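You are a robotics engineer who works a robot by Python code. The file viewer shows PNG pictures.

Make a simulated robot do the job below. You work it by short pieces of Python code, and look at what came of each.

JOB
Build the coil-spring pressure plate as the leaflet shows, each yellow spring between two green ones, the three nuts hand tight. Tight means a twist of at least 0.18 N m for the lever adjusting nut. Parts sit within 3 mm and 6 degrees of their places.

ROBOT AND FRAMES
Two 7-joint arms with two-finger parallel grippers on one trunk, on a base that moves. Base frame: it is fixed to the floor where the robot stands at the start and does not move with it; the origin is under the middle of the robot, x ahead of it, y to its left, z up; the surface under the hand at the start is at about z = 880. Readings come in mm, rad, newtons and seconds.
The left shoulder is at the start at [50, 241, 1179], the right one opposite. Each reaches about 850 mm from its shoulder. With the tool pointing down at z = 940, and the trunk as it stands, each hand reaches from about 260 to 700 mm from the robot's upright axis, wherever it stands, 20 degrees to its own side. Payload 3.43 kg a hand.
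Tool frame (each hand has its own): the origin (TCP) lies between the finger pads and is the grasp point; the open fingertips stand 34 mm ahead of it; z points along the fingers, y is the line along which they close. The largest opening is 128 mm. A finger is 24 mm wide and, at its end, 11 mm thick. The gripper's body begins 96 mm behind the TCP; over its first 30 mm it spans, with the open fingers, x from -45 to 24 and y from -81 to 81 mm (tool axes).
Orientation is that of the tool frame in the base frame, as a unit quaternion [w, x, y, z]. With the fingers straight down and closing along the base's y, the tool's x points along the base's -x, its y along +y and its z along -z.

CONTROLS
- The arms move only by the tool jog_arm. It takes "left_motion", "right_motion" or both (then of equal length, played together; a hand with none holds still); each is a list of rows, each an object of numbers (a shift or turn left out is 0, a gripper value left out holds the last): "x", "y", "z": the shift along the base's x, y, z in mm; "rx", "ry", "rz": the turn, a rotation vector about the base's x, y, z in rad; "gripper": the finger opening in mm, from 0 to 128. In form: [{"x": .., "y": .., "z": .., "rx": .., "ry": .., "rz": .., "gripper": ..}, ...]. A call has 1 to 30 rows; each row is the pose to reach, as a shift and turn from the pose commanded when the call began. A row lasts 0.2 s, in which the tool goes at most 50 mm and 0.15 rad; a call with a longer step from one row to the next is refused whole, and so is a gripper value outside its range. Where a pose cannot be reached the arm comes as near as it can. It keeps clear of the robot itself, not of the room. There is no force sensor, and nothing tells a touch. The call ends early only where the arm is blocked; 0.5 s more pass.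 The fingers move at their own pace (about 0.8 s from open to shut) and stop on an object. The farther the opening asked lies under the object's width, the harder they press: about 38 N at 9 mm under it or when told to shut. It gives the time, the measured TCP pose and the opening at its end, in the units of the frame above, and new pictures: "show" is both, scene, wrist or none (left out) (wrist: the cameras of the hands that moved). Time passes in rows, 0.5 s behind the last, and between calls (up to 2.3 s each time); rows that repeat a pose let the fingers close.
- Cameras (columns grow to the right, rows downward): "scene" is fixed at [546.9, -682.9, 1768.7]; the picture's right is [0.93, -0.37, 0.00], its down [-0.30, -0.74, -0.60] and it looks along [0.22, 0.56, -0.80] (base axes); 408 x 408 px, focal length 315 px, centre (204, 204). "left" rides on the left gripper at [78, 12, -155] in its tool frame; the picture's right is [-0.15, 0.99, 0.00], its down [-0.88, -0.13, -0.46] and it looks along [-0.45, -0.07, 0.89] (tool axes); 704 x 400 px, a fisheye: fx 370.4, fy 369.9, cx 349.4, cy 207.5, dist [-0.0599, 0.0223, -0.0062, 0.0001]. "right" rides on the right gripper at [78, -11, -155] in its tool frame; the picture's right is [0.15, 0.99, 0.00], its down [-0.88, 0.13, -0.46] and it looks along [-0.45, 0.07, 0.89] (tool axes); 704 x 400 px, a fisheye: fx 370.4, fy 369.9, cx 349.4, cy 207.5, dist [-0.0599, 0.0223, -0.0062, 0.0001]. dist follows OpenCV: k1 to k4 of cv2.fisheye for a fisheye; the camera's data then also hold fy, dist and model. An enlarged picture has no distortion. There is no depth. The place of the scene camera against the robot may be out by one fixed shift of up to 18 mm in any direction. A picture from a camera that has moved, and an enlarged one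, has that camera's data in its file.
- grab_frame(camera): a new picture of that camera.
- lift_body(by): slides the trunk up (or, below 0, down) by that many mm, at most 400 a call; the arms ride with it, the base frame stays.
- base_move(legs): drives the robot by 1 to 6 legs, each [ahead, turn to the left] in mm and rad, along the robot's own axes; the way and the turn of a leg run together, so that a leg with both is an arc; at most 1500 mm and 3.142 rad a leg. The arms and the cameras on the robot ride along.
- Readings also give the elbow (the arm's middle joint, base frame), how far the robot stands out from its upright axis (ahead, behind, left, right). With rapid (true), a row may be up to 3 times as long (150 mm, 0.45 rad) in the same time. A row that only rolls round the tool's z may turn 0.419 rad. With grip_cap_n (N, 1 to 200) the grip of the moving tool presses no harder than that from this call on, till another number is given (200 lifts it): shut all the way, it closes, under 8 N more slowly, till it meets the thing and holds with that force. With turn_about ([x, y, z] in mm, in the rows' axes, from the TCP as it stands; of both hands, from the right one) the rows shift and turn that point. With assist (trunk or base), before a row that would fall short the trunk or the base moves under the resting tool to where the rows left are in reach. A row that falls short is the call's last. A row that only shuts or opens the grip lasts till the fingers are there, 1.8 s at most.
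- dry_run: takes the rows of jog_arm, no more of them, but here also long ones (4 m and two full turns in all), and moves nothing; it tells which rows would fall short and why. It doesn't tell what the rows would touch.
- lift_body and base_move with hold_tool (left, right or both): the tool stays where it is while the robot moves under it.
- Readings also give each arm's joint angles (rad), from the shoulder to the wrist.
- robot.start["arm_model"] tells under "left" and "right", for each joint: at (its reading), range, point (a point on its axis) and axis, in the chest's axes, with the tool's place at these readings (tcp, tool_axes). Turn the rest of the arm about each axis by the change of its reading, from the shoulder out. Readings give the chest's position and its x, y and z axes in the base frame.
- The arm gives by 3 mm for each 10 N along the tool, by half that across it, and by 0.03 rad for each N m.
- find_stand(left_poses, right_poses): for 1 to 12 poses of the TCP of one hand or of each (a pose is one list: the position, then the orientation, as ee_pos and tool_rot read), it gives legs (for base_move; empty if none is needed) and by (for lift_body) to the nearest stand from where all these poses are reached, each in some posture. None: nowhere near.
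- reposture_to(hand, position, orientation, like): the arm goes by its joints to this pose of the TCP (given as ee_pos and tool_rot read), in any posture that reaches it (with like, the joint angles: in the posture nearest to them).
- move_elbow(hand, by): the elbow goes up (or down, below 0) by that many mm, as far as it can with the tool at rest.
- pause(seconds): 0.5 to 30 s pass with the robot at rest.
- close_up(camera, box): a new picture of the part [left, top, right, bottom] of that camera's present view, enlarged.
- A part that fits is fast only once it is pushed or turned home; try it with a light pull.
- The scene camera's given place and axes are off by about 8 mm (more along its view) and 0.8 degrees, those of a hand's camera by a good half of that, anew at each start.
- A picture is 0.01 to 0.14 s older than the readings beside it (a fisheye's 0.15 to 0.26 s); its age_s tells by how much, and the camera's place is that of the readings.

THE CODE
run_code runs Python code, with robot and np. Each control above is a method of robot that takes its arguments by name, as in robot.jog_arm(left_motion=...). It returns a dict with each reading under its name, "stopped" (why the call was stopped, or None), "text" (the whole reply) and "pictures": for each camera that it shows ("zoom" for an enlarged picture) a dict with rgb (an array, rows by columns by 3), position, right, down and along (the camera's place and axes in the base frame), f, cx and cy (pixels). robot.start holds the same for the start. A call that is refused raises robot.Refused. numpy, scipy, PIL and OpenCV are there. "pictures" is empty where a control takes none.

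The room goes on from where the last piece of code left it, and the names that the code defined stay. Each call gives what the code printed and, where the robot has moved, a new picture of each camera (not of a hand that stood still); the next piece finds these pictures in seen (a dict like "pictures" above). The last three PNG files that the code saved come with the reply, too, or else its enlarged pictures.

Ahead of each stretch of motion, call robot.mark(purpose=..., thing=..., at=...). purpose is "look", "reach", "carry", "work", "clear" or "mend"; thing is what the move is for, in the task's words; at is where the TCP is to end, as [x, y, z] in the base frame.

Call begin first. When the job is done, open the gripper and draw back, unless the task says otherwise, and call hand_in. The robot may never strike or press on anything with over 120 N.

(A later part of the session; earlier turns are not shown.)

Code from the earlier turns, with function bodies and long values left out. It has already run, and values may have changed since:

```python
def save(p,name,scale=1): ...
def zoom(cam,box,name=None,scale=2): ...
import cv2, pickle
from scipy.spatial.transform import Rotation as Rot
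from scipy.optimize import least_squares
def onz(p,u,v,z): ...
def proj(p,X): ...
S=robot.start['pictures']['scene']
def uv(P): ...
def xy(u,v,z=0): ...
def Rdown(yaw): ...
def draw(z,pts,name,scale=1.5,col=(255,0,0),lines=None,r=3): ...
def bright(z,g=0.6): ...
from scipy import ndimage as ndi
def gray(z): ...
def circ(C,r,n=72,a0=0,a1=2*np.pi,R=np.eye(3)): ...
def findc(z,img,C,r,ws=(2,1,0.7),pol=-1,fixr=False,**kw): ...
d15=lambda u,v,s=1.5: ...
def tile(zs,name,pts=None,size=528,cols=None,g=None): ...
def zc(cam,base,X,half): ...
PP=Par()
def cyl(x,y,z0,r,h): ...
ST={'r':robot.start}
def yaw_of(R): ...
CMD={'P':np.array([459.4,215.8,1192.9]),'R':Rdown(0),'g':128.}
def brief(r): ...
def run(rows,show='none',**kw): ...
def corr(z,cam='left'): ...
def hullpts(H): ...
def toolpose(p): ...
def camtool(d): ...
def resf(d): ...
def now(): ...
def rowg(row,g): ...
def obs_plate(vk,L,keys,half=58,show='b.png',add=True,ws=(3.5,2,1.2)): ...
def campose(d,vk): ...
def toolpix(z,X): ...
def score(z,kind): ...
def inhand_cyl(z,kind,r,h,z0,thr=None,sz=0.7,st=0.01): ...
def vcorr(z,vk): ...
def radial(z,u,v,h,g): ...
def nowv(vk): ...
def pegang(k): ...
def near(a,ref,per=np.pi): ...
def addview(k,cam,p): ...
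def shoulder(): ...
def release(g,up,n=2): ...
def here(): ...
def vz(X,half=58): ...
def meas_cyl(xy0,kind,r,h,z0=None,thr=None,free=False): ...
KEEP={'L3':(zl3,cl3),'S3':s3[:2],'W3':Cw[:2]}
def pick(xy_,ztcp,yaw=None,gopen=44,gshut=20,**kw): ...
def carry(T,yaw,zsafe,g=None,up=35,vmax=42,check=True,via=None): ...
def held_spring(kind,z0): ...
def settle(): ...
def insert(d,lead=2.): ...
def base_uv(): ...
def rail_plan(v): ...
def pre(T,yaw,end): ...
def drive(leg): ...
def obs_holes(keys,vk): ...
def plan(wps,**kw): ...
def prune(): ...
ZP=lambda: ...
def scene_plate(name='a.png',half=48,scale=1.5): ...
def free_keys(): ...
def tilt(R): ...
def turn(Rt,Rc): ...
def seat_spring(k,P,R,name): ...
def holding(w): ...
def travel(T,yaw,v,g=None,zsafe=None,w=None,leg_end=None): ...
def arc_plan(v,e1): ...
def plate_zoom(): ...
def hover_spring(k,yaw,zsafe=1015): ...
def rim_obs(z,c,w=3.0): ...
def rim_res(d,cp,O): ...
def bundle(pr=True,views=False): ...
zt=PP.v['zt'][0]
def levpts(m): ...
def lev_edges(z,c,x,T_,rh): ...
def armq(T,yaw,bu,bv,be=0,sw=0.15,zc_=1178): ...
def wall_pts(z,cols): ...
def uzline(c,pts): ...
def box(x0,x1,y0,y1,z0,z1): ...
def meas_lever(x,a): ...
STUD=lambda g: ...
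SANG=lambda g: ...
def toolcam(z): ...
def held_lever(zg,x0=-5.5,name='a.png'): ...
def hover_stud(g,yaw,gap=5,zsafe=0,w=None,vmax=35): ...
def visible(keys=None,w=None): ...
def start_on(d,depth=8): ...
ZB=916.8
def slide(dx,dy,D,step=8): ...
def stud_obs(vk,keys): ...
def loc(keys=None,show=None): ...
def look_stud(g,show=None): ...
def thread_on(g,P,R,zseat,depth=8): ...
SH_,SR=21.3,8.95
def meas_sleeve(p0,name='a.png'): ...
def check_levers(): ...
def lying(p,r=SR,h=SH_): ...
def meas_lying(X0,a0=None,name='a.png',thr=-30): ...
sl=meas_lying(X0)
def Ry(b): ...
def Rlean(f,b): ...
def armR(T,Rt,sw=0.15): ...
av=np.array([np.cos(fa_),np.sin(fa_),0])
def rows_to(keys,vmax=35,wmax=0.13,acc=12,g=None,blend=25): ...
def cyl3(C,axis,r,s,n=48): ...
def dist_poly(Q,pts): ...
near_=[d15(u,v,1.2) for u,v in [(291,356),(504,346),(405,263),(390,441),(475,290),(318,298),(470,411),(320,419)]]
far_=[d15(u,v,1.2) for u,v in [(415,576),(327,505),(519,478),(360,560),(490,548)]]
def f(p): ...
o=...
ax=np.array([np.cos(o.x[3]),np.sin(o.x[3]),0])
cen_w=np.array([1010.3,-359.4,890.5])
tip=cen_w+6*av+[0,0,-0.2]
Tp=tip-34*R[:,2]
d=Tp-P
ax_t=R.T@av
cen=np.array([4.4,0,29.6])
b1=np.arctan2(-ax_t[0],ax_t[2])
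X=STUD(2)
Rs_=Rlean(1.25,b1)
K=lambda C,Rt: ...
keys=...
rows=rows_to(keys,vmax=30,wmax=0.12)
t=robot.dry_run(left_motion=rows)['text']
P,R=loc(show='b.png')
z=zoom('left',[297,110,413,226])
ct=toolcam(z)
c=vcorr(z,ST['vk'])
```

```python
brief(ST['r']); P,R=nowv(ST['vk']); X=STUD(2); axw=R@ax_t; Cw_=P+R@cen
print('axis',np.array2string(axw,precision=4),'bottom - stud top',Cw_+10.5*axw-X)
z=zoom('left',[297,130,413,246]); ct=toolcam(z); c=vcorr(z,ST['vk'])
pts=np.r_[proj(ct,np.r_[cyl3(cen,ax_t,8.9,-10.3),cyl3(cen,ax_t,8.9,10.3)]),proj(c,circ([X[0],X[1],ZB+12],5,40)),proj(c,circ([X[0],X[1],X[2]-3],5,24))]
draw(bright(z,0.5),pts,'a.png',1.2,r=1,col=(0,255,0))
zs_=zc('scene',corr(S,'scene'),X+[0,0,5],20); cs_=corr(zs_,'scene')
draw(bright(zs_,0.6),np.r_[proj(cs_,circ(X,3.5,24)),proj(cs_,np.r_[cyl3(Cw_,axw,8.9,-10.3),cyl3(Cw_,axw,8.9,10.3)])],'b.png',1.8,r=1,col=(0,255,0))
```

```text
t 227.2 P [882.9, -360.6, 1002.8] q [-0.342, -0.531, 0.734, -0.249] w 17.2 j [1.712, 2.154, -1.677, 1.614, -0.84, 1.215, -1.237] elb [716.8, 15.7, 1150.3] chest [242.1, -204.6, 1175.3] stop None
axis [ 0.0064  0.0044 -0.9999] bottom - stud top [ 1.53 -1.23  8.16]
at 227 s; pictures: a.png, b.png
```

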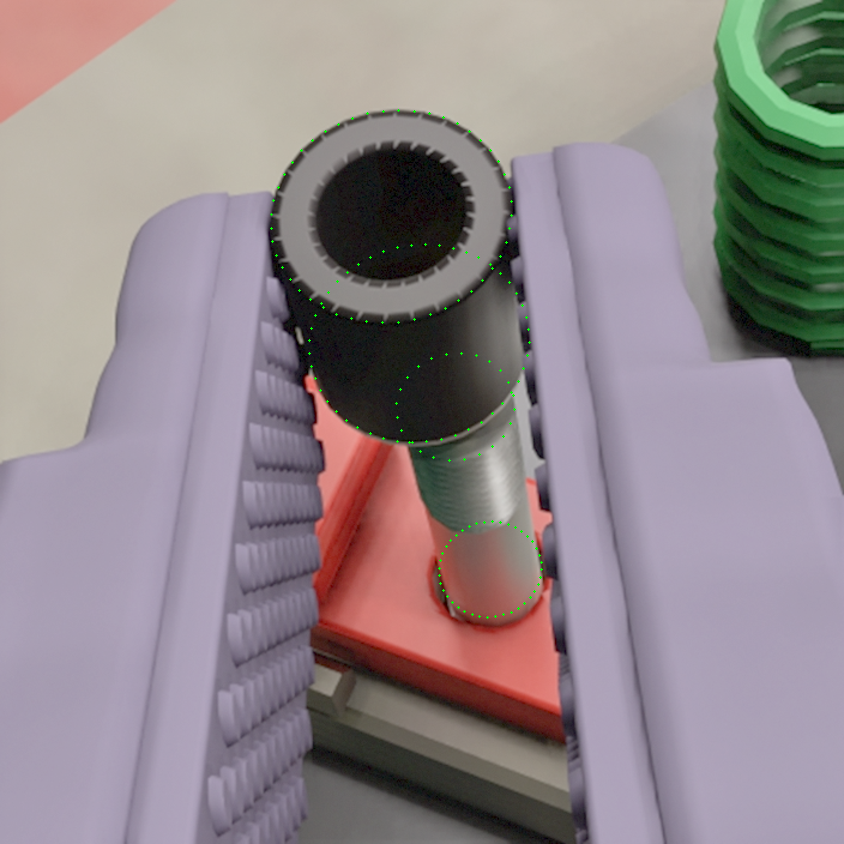

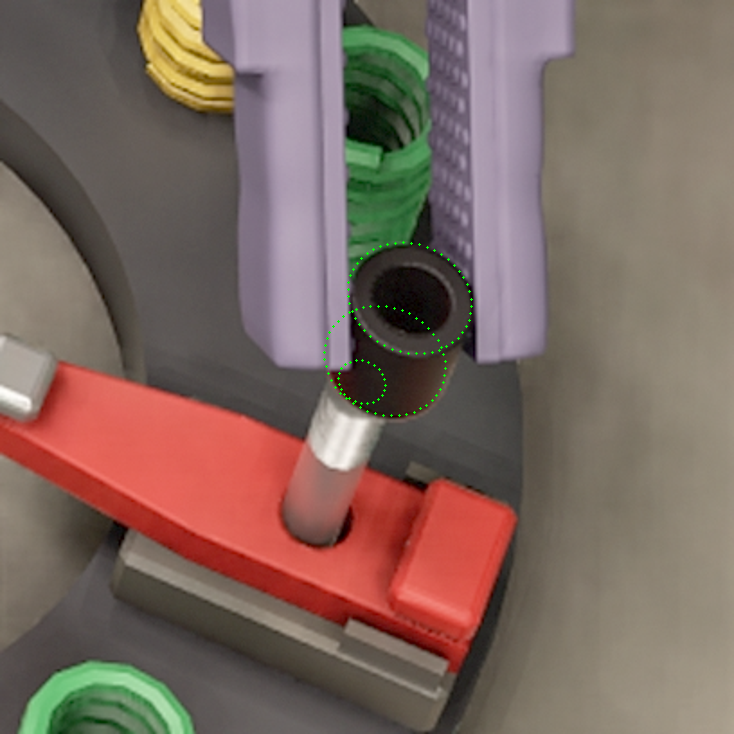

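```python
HOLD=cen+10.5*ax_t; d=X-(P+R@HOLD)+[-0.2,0.1,0]; print(d)
run(start_on(d,8)); settle(); now(); P,R=look_stud(2); e=X-(P+R@HOLD)
z=zoom('left',[297,130,413,246]); ct=toolcam(z)
draw(bright(z,0.5),proj(ct,np.r_[cyl3(cen,ax_t,8.9,-10.3),cyl3(cen,ax_t,8.9,10.3)]),'a.png',1,r=1,col=(0,255,0))
zs_=zc('scene',corr(S,'scene'),X+[0,0,-5],20); save(bright(zs_,0.6),'b.png',1.3)
```

```text
[-1.73  1.33 -8.16]
t 228.6 P [881.9, -359.6, 987.1] q [-0.342, -0.531, 0.734, -0.249] w 17.2 j [1.719, 2.159, -1.728, 1.614, -0.833, 1.185, -1.272] elb [712.9, 13.8, 1147.7] chest [242.1, -204.5, 1175.3] stop None
here [ 882.09 -359.18  987.15] cam [ 1.28  0.59 -0.13] fk [-1.16 -0.1   0.02] ee [-0.12 -0.49  0.11] tilt [-827.84  269.44   -1.3 ] yaw 1.2529
s1 [ 0.33 -0.11  0.  ] 3.51 0.03  | 
loc pts 1 res [ 1.47 -2.26] rim 22 0.12 n [-0.63 -0.1   1.17 -0.07 -1.04 -0.17] sd [0.51 0.34 0.44] P [ 882.9  -358.7   988.18] tilt [-827.84  268.6    -1.74]
to stud top [-1.07 -0.32  7.2 ] in tool axes [ 5.92  0.89 -4.16] yaw 1.253
at 229 s; pictures: scene, left, a.png, b.png
```

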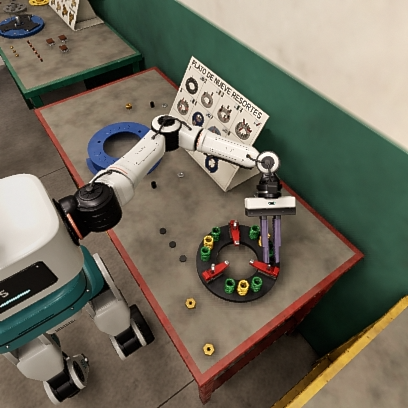

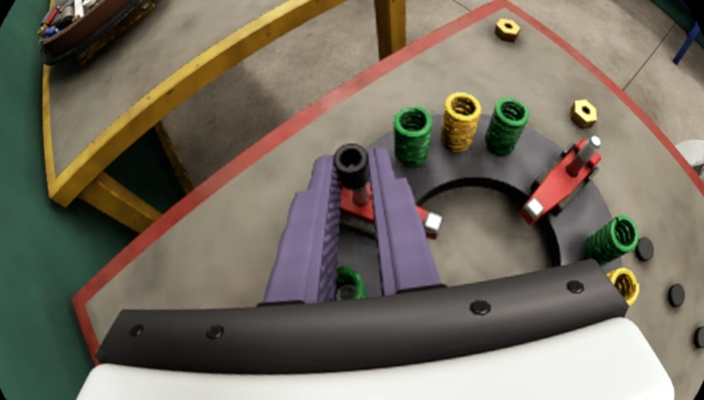

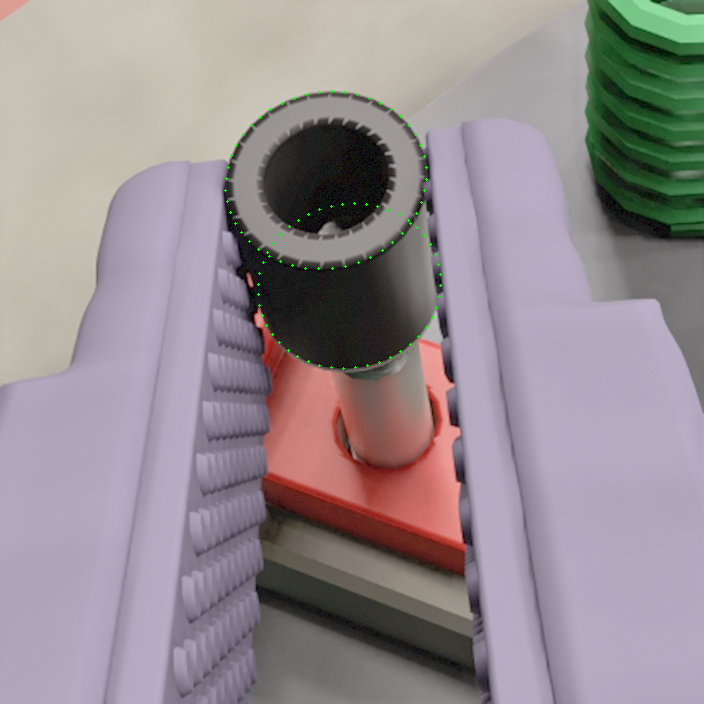

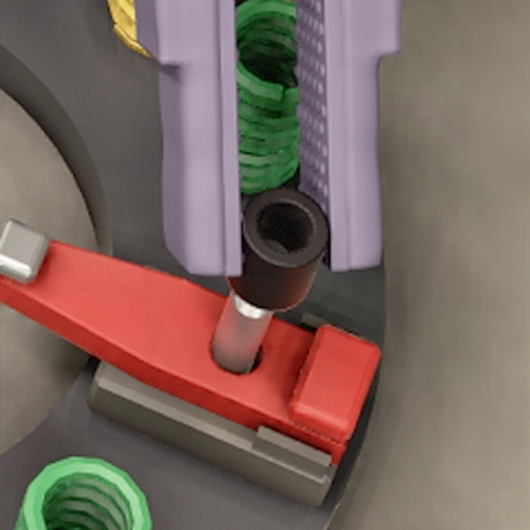

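```python
run(slide(-0.5,-0.1,(P+R@HOLD)[2]-944.5,step=6)); P,R=here(); print('bottom',(P+R@HOLD)); assert (P+R@HOLD)[2]<948
robot.mark(purpose='clear',thing='sleeve',at=[float(P[0]),float(P[1]),1025])
run([dict(gripper=35.)]); P,R=here()
S2=np.array([656.4,61.0]); robot.mark(purpose='reach',thing='sleeve',at=[*S2,922])
leg,end=rail_plan(100); T0,y0=pre(np.r_[S2,1022],1.25,end); print(leg,uv(T0),y0)
rows=rows_to([(P+[0,0,58],R),(T0,Rdown(y0))],vmax=40,wmax=0.13,blend=25); t=robot.dry_run(left_motion=rows)['text']; print(len(rows),t); assert t.startswith('every')
run(rows); drive(leg); ST['yaw']=1.25; settle(); P,R=here(); print('commanded tilt',tilt(CMD['R'])*1e3)
s2=meas_sleeve(S2); z=scene_plate('b.png')
```

```text
t 230.2 P [881.1, -358.3, 970.9] q [-0.342, -0.531, 0.734, -0.249] w 17.2 j [1.73, 2.159, -1.782, 1.607, -0.824, 1.155, -1.311] elb [715.2, 10.3, 1146.9] chest [242.2, -204.6, 1175.3] stop None
here [ 881.74 -357.74  971.33] cam [0.83 1.32 0.44] fk [-0.26 -0.68 -0.17] ee [-0.57 -0.63 -0.27] tilt [-829.77  270.38   -1.51] yaw 1.2521
bottom [ 873.85 -381.95  945.18]
t 230.9 P [881.1, -358.4, 970.9] q [-0.342, -0.531, 0.734, -0.249] w 35.0 j [1.73, 2.157, -1.782, 1.607, -0.824, 1.155, -1.311] elb [711.9, 15.5, 1147.4] chest [242.1, -204.6, 1175.3] stop None
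here [ 881.61 -358.06  971.42] cam [0.9  1.53 0.46] fk [-0.46 -1.12 -0.1 ] ee [-0.44 -0.41 -0.36] tilt [-829.85  270.14   -1.59] yaw 1.2522
[-356.46995430622434, 0.010665093948753503] [ 649.38 -458.85] 1.2393349060512464
12 every row is in reach
t 233.6 P [739.1, -290.2, 1021.3] q [0.0, -0.579, 0.815, -0.001] w 35.0 j [1.189, 2.183, -1.016, 2.32, -1.253, 1.59, -0.368] elb [707.3, 8.8, 1243.3] chest [243.0, -205.3, 1172.2] stop None
t 236.3 P [654.4, 66.8, 1020.7] q [-0.002, -0.579, 0.815, -0.001] w 35.0 j [1.19, 2.185, -1.019, 2.316, -1.251, 1.59, -0.375] elb [625.7, 362.7, 1243.3] chest [157.2, 153.4, 1173.2] stop None
base [189.27 111.45  -0.01] None
here [ 654.65   67.26 1021.06] cam [0.6  0.56 0.45] fk [-0.28 -0.03 -0.05] ee [-0.32 -0.54 -0.4 ] tilt [-1.79  0.91  0.  ] yaw 1.2327
commanded tilt [-3.43  4.55  0.01]
sleeve hull [656.14  61.19] 0.47 hole [655.97  61.03 903.82] 5.88 0.06
at 237 s; pictures: scene, right, left, a.png, b.png
```

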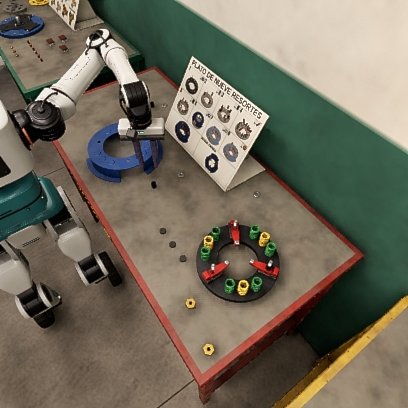

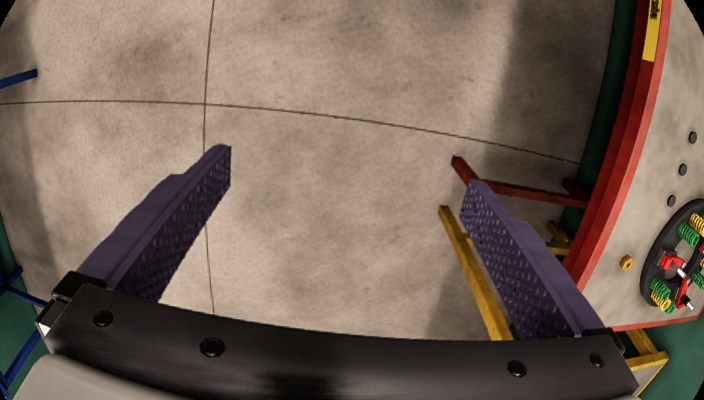

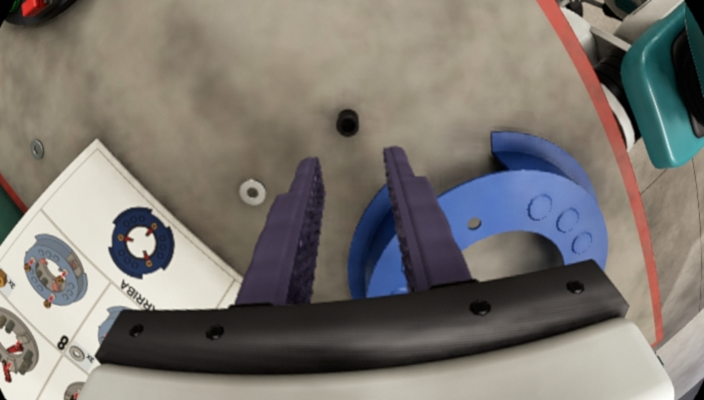

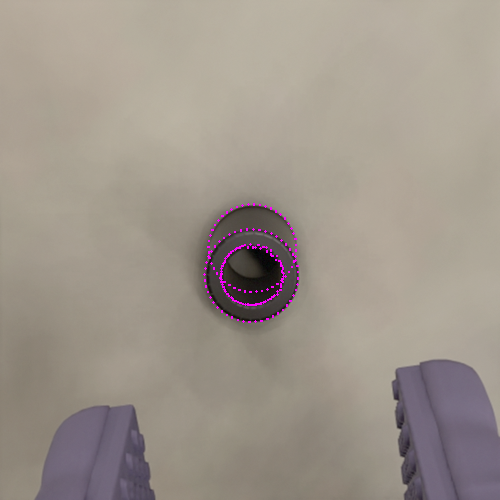

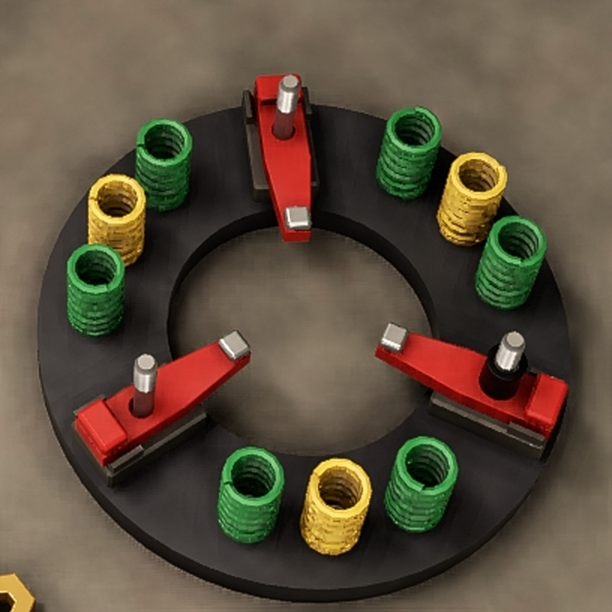

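```python
Lc=vcorr(ST['L'],ST['vk']); KEEP['W2z']=vz(np.r_[PP.v['W2'],zt+2])
def held_sleeve(zg,name='a.png'):
    z=zoom('left',[297,120,413,236]); c=toolcam(z); img=np.log(gray(z)+4); best=None
    C,rr,e,Q=findc(c,img,[0,0,zg-SH_],5.85,ws=(2.5,1.5,0.9),pol=1,fixr=True); C,rr,e,Q=findc(c,img,C,5.85,ws=(0.7,),pol=1)
    print('held sleeve',C,round(rr,2),round(e,2)); tile([z],name,[np.r_[Q,proj(c,cyl(C[0],C[1],zg-SH_,SR,SH_))]],size=600,g=0.5)
    return np.array([C[0],C[1],zg])
P,R=pick(s2,zt+37.5,yaw=1.25,gopen=35,gshut=12.5); zg=P[2]-zt; holding(17.3)
HOLD=np.array([0,0,zg]); X=STUD(0); robot.mark(purpose='carry',thing='sleeve',at=[X[0],X[1],972])
T=np.r_[X[:2],X[2]+6]-Rdown(1.25)@HOLD
carry(T,1.25,1020); holding(17.3); settle(); now(); HOLD=held_sleeve(zg); P,R=look_stud(0)
```

```text
t 239.7 P [656.9, 60.5, 919.1] q [0.0, -0.586, 0.81, 0.0] w 17.2 j [1.082, 2.121, -1.339, 2.346, -1.524, 1.26, -0.307] elb [639.0, 346.8, 1245.7] chest [157.1, 153.5, 1173.2] stop None
here [657.46  61.31 919.48] cam [0.8  1.37 0.77] fk [-0.28 -0.38 -0.46] ee [-0.52 -0.99 -0.31] tilt [ 1.11 -0.25 -0.  ] yaw 1.2523
t 242.9 P [838.8, -228.2, 1011.1] q [0.0, -0.586, 0.81, 0.0] w 17.2 j [1.478, 0.881, -0.911, 0.668, -2.084, 1.871, -0.864] elb [673.1, 9.4, 1170.2] chest [156.9, 153.6, 1174.7] stop None
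held sleeve [ 0.27  0.09 15.66] 5.83 0.08
here [ 839.8  -228.56 1011.8 ] cam [1.22 0.16 0.98] fk [-0.15  0.06 -0.85] ee [-1.07 -0.22 -0.13] tilt [ 0.92 -1.24  0.  ] yaw 1.2508
s2 [-1.13 -0.15  0.  ] 3.47 0.02  | 
loc pts 1 res [ 0.12 -0.05] rim 31 0.08 n [-0.08 -0.02 -1.01  0.03 -0.1  -0.1 ] sd [0.28 0.28 0.12] P [ 840.96 -228.42 1011.77] tilt [ 0.96 -1.34  0.  ]
to stud top [-1.7   0.94 -5.64] in tool axes [-0.35  1.91  5.63] yaw 1.251
at 243 s; pictures: scene, left, a.png
```

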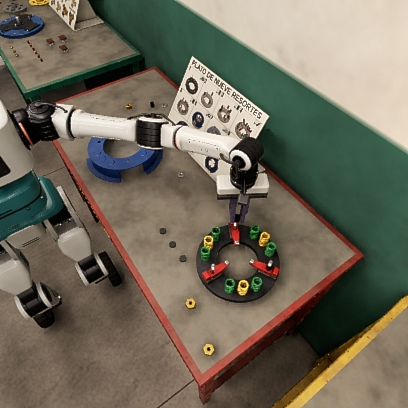

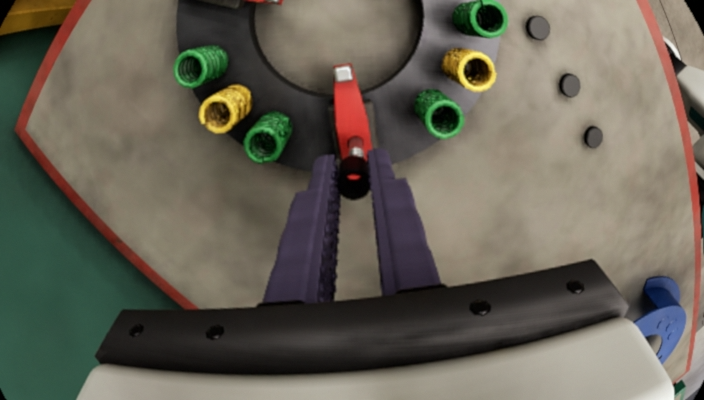

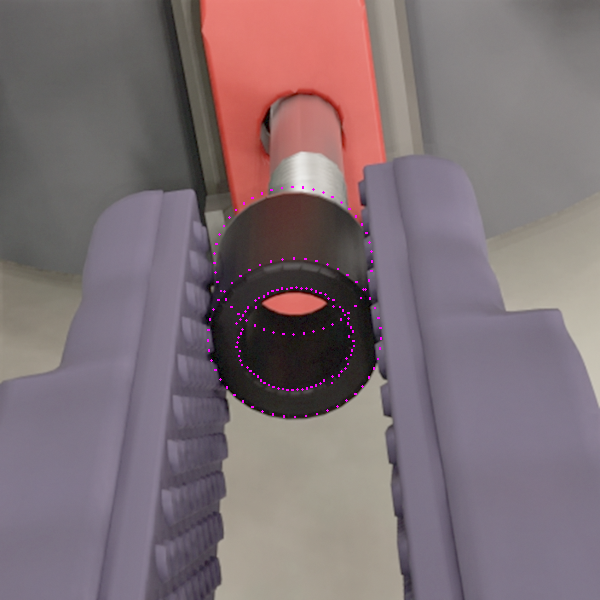

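```python
HOLD[0]-=0.45
P,R=thread_on(0,P,R,ZB+12+2.5); assert (P+R@HOLD)[2]<ZB+12+7
robot.mark(purpose='clear',thing='sleeve',at=[X[0],X[1],1020])
run([dict(gripper=35.)]); P,R=here()
S1=np.array(KEEP['S1']); robot.mark(purpose='reach',thing='sleeve',at=[*S1,920])
P,R=travel(xy(800,312,1018),1.25,410,zsafe=1020)
r=carry(np.r_[S1,965],1.25,1000); settle(); P,R=here(); s1=meas_sleeve(S1); z=scene_plate('b.png')
```

```text
t 244.7 P [838.0, -228.2, 998.7] q [0.0, -0.586, 0.81, 0.0] w 17.2 j [1.435, 0.897, -0.906, 0.71, -2.065, 1.854, -0.84] elb [677.1, 15.3, 1161.3] chest [156.9, 153.6, 1174.7] stop None
here [ 838.17 -228.42  998.93] cam [1.29 0.24 0.26] fk [-1.05 -0.28 -0.3 ] ee [-0.24  0.04  0.03] tilt [ 0.84 -1.95  0.  ] yaw 1.2517
s2 [-0.05 -0.06  0.  ] 3.48 0.02  | 
loc pts 1 res [ 0.29 -0.19] rim 36 0.08 n [-1.15 -0.18 -0.28  0.08  0.08 -0.41] sd [0.27 0.27 0.1 ] P [ 838.33 -228.36  998.92] tilt [ 0.92 -1.86  0.  ]
to stud top [0.77 0.45 7.21] in tool axes [-0.68 -0.6  -7.21] yaw 1.251
t 246.5 P [836.0, -227.3, 968.9] q [0.0, -0.586, 0.811, -0.003] w 17.2 j [1.356, 0.918, -0.897, 0.752, -2.037, 1.799, -0.819] elb [680.8, 22.8, 1143.5] chest [156.9, 153.4, 1174.7] stop None
here [ 837.12 -227.9   969.22] cam [ 1.18  0.2  -0.3 ] fk [-0.09 -0.62  0.56] ee [-1.08  0.42 -0.26] tilt [-3.76 -3.4  -0.01] yaw 1.2516
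s2 [-1.32 -0.23  0.  ] 3.45 0.02  | 
loc pts 1 res [-0.1  -0.28] rim 24 0.07 n [ 0.03  0.06  0.58  0.92 -0.43 -0.63] sd [0.25 0.25 0.1 ] P [ 838.44 -227.51  969.58] tilt [-2.84 -3.83 -0.  ]
to stud top [ 0.59 -0.26 36.55] in tool axes [  0.11  -0.81 -36.55] yaw 1.251
above seat 1.3176708071697476
t 247.8 P [836.9, -227.7, 967.8] q [0.003, -0.586, 0.81, 0.0] w 34.9 j [1.36, 0.913, -0.902, 0.747, -2.042, 1.803, -0.82] elb [678.8, 21.1, 1145.8] chest [156.8, 153.5, 1174.7] stop None
here [ 837.21 -227.78  968.41] cam [ 1.1   0.37 -0.01] fk [-0.83 -0.27  0.55] ee [-0.27 -0.1  -0.54] tilt [ 5.67 -6.43  0.02] yaw 1.2495
leg [-298.360241714435, 0.012748578080842612] from [ 774.13  196.3  1018.  ] 1.2372514219191575
t 251.1 P [773.7, 196.6, 1017.4] q [0.002, -0.583, 0.813, -0.002] w 34.9 j [1.223, 2.435, -1.267, 1.93, -1.302, 1.541, -1.03] elb [567.1, 413.6, 1255.2] chest [156.7, 153.7, 1174.4] stop None
t 253.4 P [704.6, 482.5, 1018.0] q [0.002, -0.586, 0.811, 0.0] w 34.9 j [1.222, 2.433, -1.265, 1.93, -1.304, 1.543, -1.028] elb [493.5, 697.2, 1255.5] chest [88.1, 435.3, 1175.1] stop None
base [189.45 401.69   0.  ] None
here [ 705.12  483.42 1018.37] cam [ 0.41  0.9  -0.15] fk [ 0.18 -0.11  0.55] ee [-0.58 -0.8  -0.4 ] tilt [ 2.44 -5.05  0.01] yaw 1.2505
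t 255.5 P [776.7, 514.1, 963.8] q [0.002, -0.586, 0.811, 0.0] w 34.9 j [1.262, 2.3, -1.461, 1.632, -1.375, 1.435, -1.232] elb [528.4, 682.7, 1238.5] chest [89.2, 436.3, 1176.5] stop None
here [777.33 514.09 964.57] cam [ 0.89  0.66 -0.55] fk [-0.3  -0.39  0.85] ee [-0.59 -0.27 -0.3 ] tilt [ 0.42 -6.17  0.01] yaw 1.2488
sleeve hull [777.88 511.49] 0.13 hole [777.6  511.17 903.82] 5.81 0.07
at 256 s; pictures: scene, right, left, a.png, b.png
```

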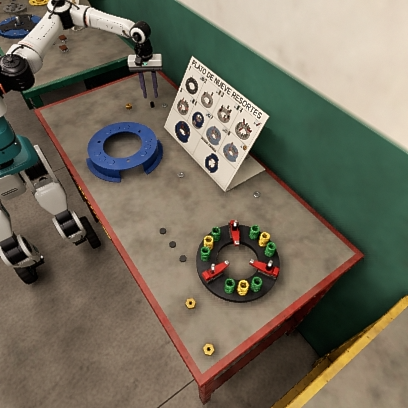

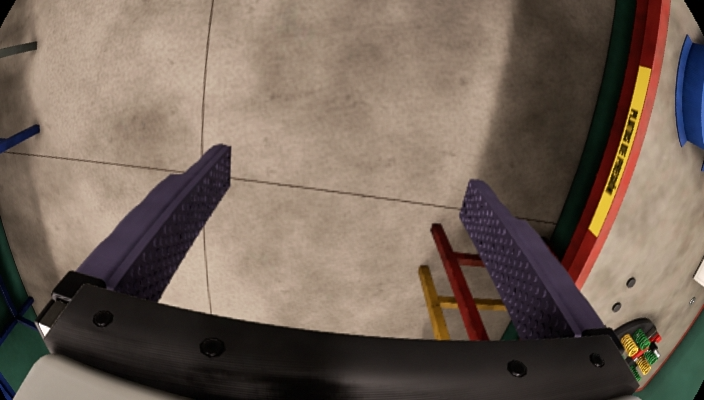

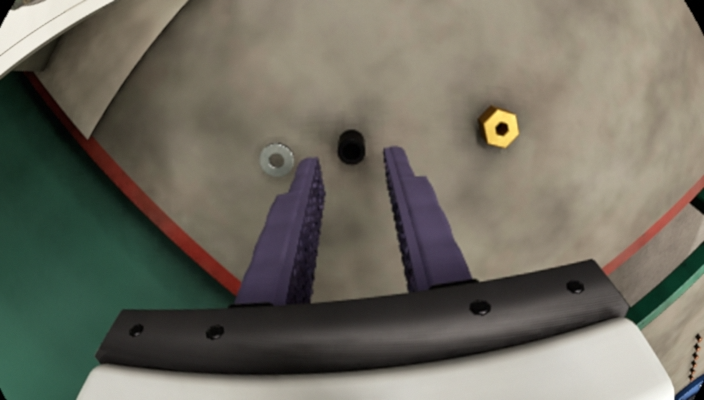

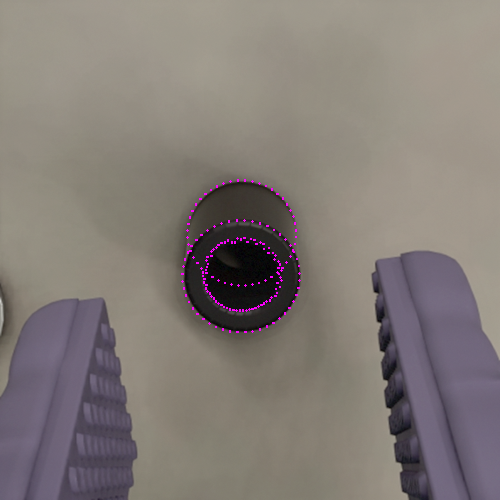

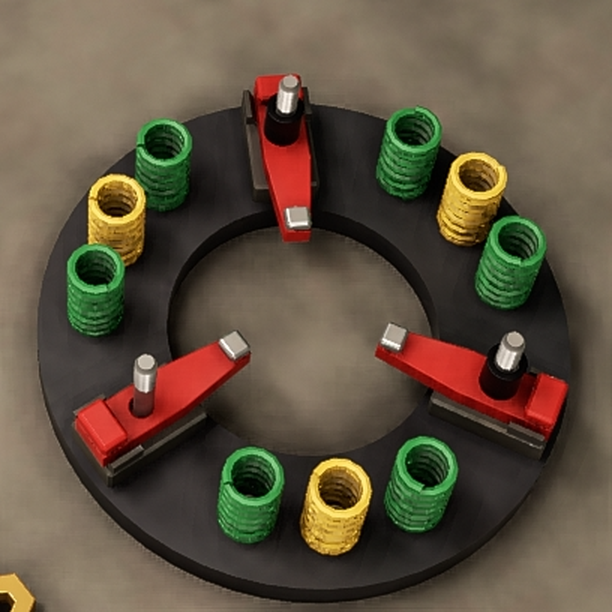

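```python
Lc=vcorr(ST['L'],ST['vk']); KEEP['N1z']=vz(onz(Lc,499,128,zt+10)); KEEP['W1z2']=vz(np.r_[KEEP['W1'],zt+2])
P,R=pick(s1,zt+37.5,yaw=1.25,gopen=35,gshut=12.5); zg=P[2]-zt; holding(17.3)
HOLD=np.array([0,0,zg]); X=STUD(1); robot.mark(purpose='carry',thing='sleeve',at=[X[0],X[1],975])
P,R=travel(np.r_[X[:2],1030],1.7,40,w=17.3); HOLD=held_sleeve(zg)-[0.4,0,0]
P,R=hover_stud(1,1.7,gap=5.5,w=17.3,vmax=20)
tile([KEEP['N1z'][0],KEEP['W1z2'][0]],'b.png',size=704)
```

```text
t 258.3 P [776.3, 510.6, 920.0] q [0.002, -0.586, 0.811, 0.0] w 16.8 j [1.281, 2.265, -1.593, 1.635, -1.4, 1.312, -1.216] elb [534.5, 678.2, 1229.1] chest [89.2, 436.3, 1176.5] stop None
here [777.23 510.46 920.32] cam [0.39 0.37 0.43] fk [ 0.5  -0.34 -0.18] ee [-0.89 -0.03 -0.25] tilt [ 0.96 -6.03  0.01] yaw 1.2514
leg [362.40112988327337, -0.010526031938431563] from [ 640.87   22.38 1030.  ] 1.7105260319384314
t 262.3 P [639.9, 23.4, 1028.8] q [-0.003, 0.753, -0.658, 0.002] w 12.8 j [1.497, 0.922, -1.133, 1.183, -1.768, 1.904, 0.112] elb [611.8, 306.7, 1170.1] chest [87.7, 435.6, 1176.9] stop None
Traceback (most recent call last):
  File "code91", line 5, in <module>
    P,R=travel(np.r_[X[:2],1030],1.7,40,w=17.3); HOLD=held_sleeve(zg)-[0.4,0,0]
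        ~~~~~~^^^^^^^^^^^^^^^^^^^^^^^^^^^^^^^^^
  File "code48", line 8, in travel
    if w: holding(w)
          ~~~~~~~^^^
  File "code48", line 4, in holding
    ww=ST['r']['left_width']; assert abs(ww-w)<1.6, 'part lost: width %s'%ww
                                     ^^^^^^^^^^^^^
AssertionError: part lost: width 12.8
at 262 s; pictures: scene, left, 693_zoom.png, 694_zoom.png
```

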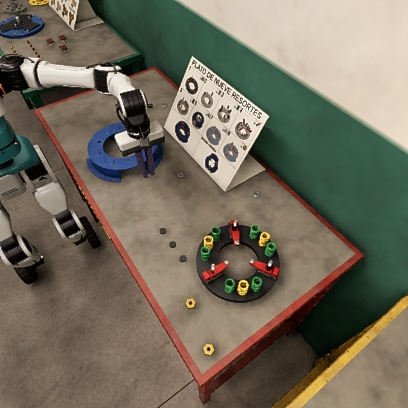

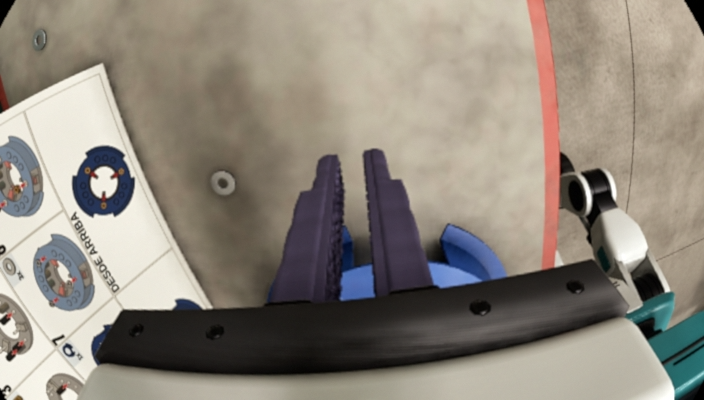

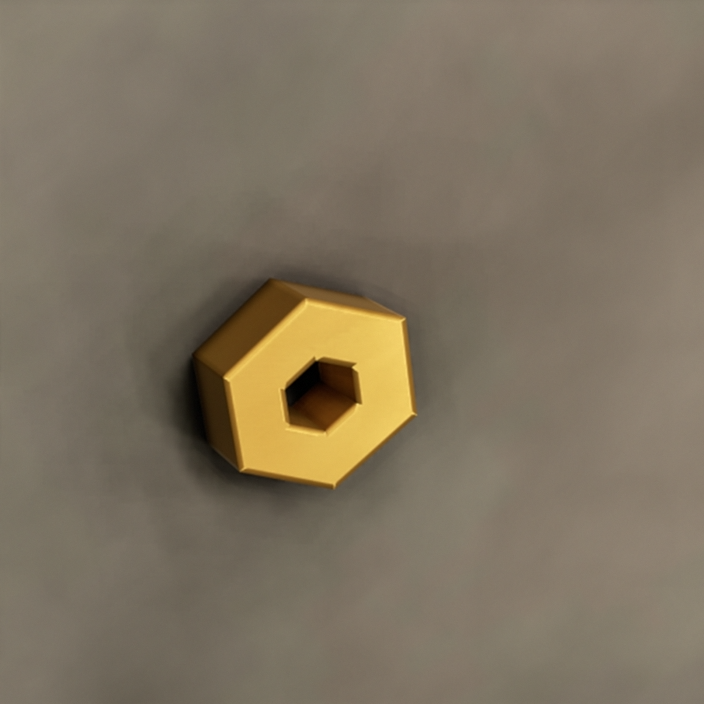

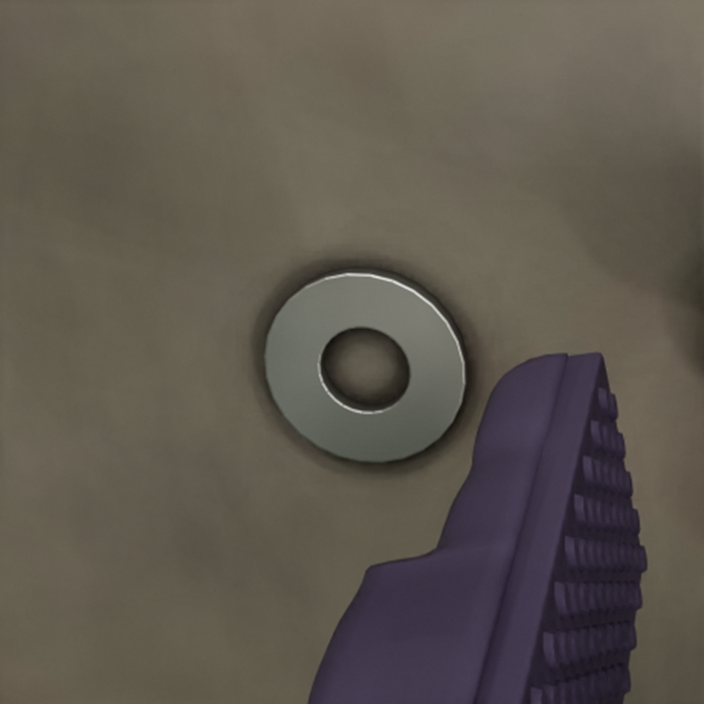

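```python
P,R=here()
z=zoom('scene',[85,70,185,170],'a.png',2.2)
z2=zoom('scene',[20,55,250,285],'b.png',2.4)
z3=zoom('left',[0,0,704,400],'c.png',1.5)
```

```text
here [ 639.74   22.53 1028.97] cam [ 0.28 -0.27  0.44] fk [-0.55 -0.45 -0.34] ee [ 0.27  0.72 -0.1 ] tilt [ 1.69 -5.23  0.  ] yaw 1.7073
at 262 s; pictures: a.png, b.png, c.png
```

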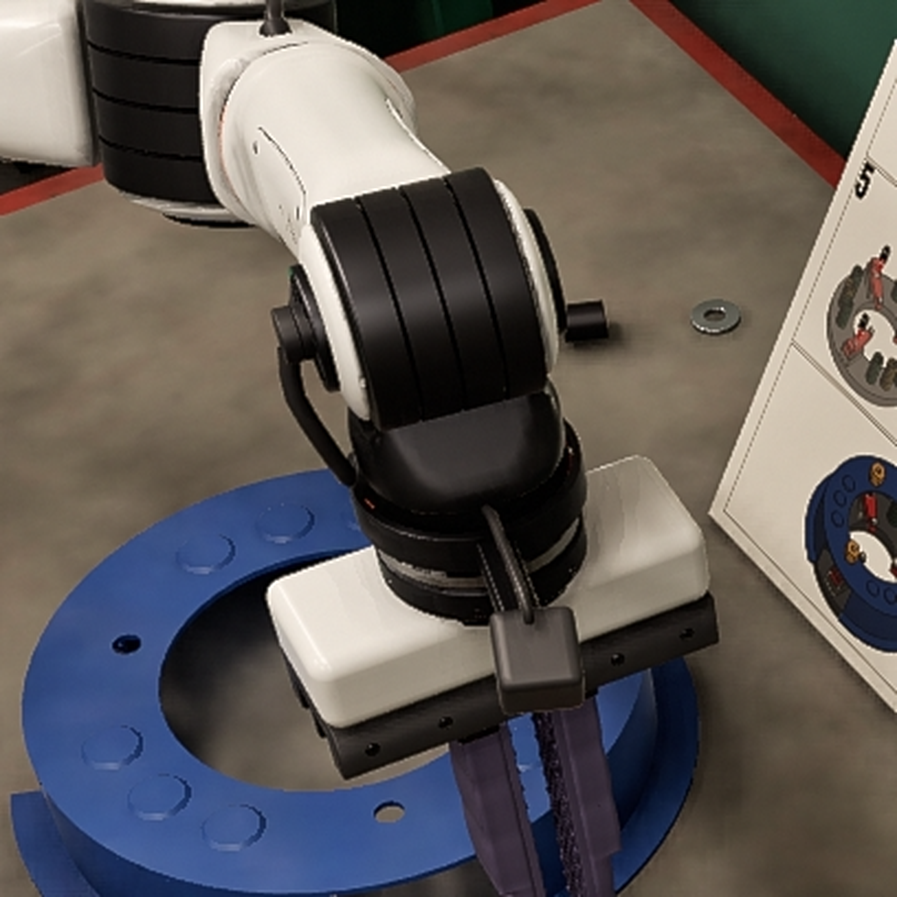

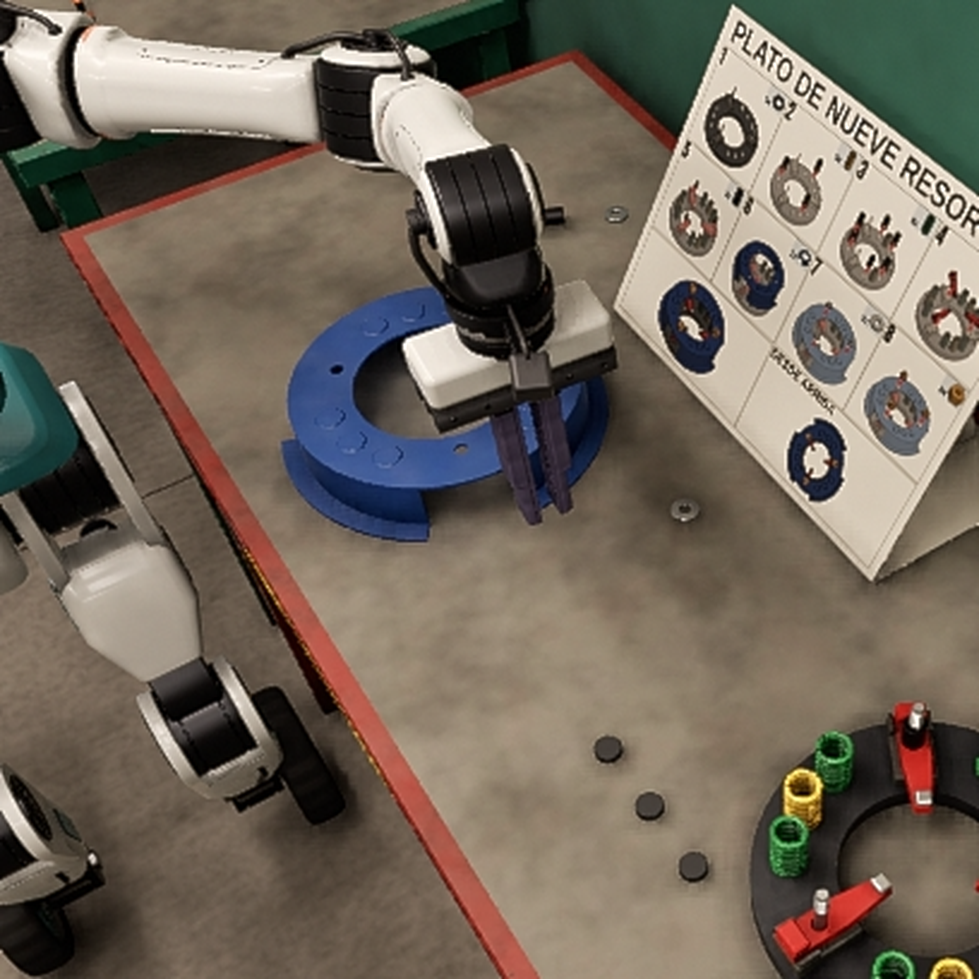

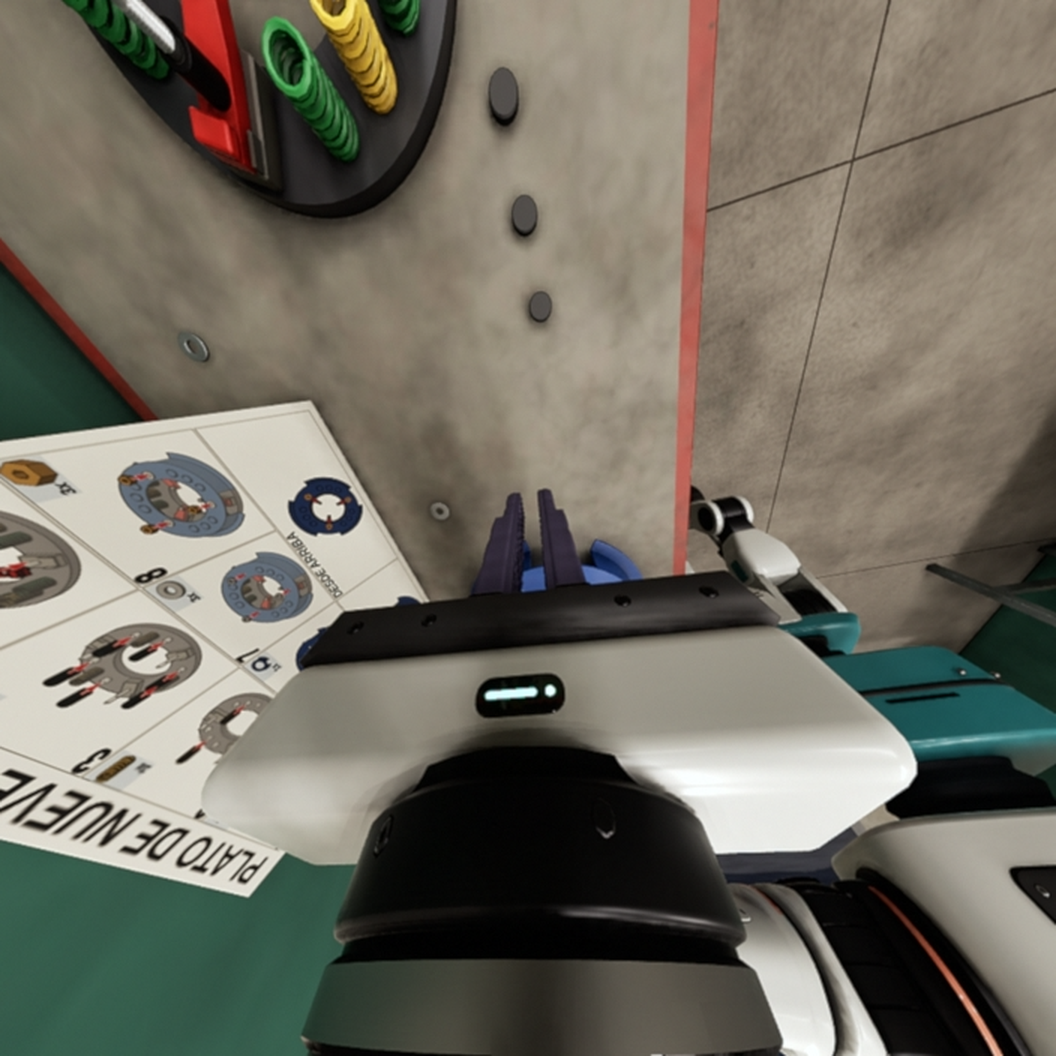

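```python
cq=corr(z,'scene'); X0=onz(cq,587/2.2,320/2.2,zt+9); print(X0,uv(X0), 'washer check',onz(cq,714/2.2,315/2.2,zt+2.5),KEEP['W1'])
zz_=zc('scene',corr(S,'scene'),X0,12); cz=corr(zz_,'scene')
draw(bright(zz_,0.6),proj(cz,lying([X0[0],X0[1],-0.35])),'a.png',2,r=1,col=(0,255,0))
def leanpose(ctr,fa,b,ahead=4.5,clear=1.2):
    Rp=Rlean(fa,b); av=np.array([np.cos(fa),np.sin(fa),0]); tip=np.r_[ctr[:2],ctr[2]-9+clear+11.5*np.sin(abs(b))]+ahead*av
    return tip-34*Rp[:,2],Rp,av
b0=np.radians(-28); Tp,Rp,av=leanpose(X0,np.pi-0.35,b0)
for sw in (0,0.3,0.6): print(sw,armR(Tp,Rp,sw),armR(Tp+[0,0,35],Rp,sw))
for nm,Q in {'wrist':[0,0,-236],'camera':[95,12,-165],'body+':[20,65,-110],'body-':[20,-65,-110]}.items(): W=Tp+Rp@Q; print(nm,uv(W),W[2])
```

```text
[768.71 507.91 891.52] [867.72 309.76] washer check [830.38 498.1  885.02] [829.42 499.86]
0 (array([ 1.83,  1.88, -1.87,  1.02, -1.55,  1.98,  0.14]), array([ 609.26,  586.64, 1151.72])) (array([ 1.65,  1.87, -1.66,  1.03, -1.51,  2.03,  0.15]), array([ 609.22,  588.76, 1169.57]))
0.3 (array([ 1.34,  1.85, -1.66,  1.02, -1.29,  1.83,  0.12]), array([ 612.94,  580.93, 1190.27])) (array([ 1.16,  1.88, -1.45,  1.03, -1.26,  1.88,  0.12]), array([ 610.47,  582.86, 1208.88]))
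0.6 (array([ 0.82,  1.85, -1.42,  1.02, -1.04,  1.69,  0.06]), array([ 616.74,  564.03, 1225.37])) (array([ 0.7 ,  1.91, -1.28,  1.03, -1.02,  1.75,  0.06]), array([ 612.07,  565.6 , 1244.68]))
wrist [969.24 241.64] 1127.5101648407378
camera [1004.53  203.51] 1020.2210872830943
body+ [898.57 210.79] 1006.8693368847952
body- [971.01 318.74] 1006.8693368847952
at 262 s; pictures: a.png
```

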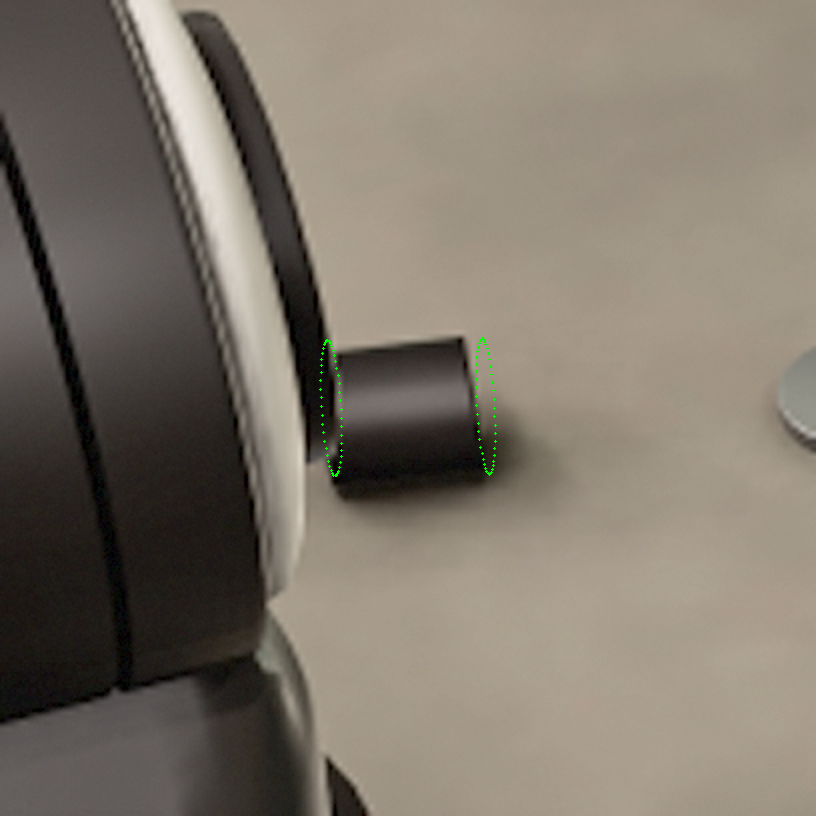

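```python
b0=np.radians(-25); fa2=np.pi-0.15; ctr=np.array([766,509,zt+9]); Tp,Rp,av=leanpose(ctr,fa2,b0); H0=Tp+[0,0,32]
for nm,Q in {'wrist':[0,0,-236],'camera':[95,12,-165],'body+':[20,65,-110],'body-':[20,-65,-110]}.items(): W=Tp+Rp@Q; print(nm,uv(W),W[2])
rows=rows_to([(xy(745,275,1022),Rdown(2.7)),(xy(850,305,995),Rlean(fa2,b0*0.8)),(H0,Rp)],g=40,vmax=42,blend=40)
t=robot.dry_run(left_motion=rows)['text']; print(len(rows),t); assert t.startswith('every')
robot.mark(purpose='mend',thing='sleeve',at=[float(x) for x in Tp])
run(rows); settle(); P,R=here(); print(Rot.from_matrix(R@Rp.T).as_rotvec()*1e3,P-H0)
z,c=vz(ctr,58); ax=np.array([np.cos(fa2),np.sin(fa2),0]); draw(bright(z,0.55),proj(c,np.r_[cyl3(ctr,ax,8.9,-10.3),cyl3(ctr,ax,8.9,10.3)]),'a.png',1.2,r=1)
```

```text
wrist [966.68 269.69] 1133.2786043067033
camera [1013.97  237.22] 1028.7820165617347
body+ [909.44 222.98] 1010.6314579052714
body- [958.98 343.17] 1010.6314579052714
18 every row is in reach
t 266.4 P [776.9, 506.5, 951.1] q [-0.016, 0.973, -0.071, -0.217] w 39.6 j [1.1, 1.946, -1.464, 1.082, -1.134, 1.782, 0.293] elb [600.3, 598.3, 1221.2] chest [87.9, 435.8, 1174.5] stop None
here [776.95 505.27 950.38] cam [ 0.78 -0.45  0.02] fk [-0.71 -0.65 -1.03] ee [-0.07  1.1   1.01] tilt [ 65.61 433.55   0.24] yaw 2.9938
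[1.39 1.97 2.23] [ 1.19 -2.26 -1.01]
at 267 s; pictures: scene, left, a.png
```

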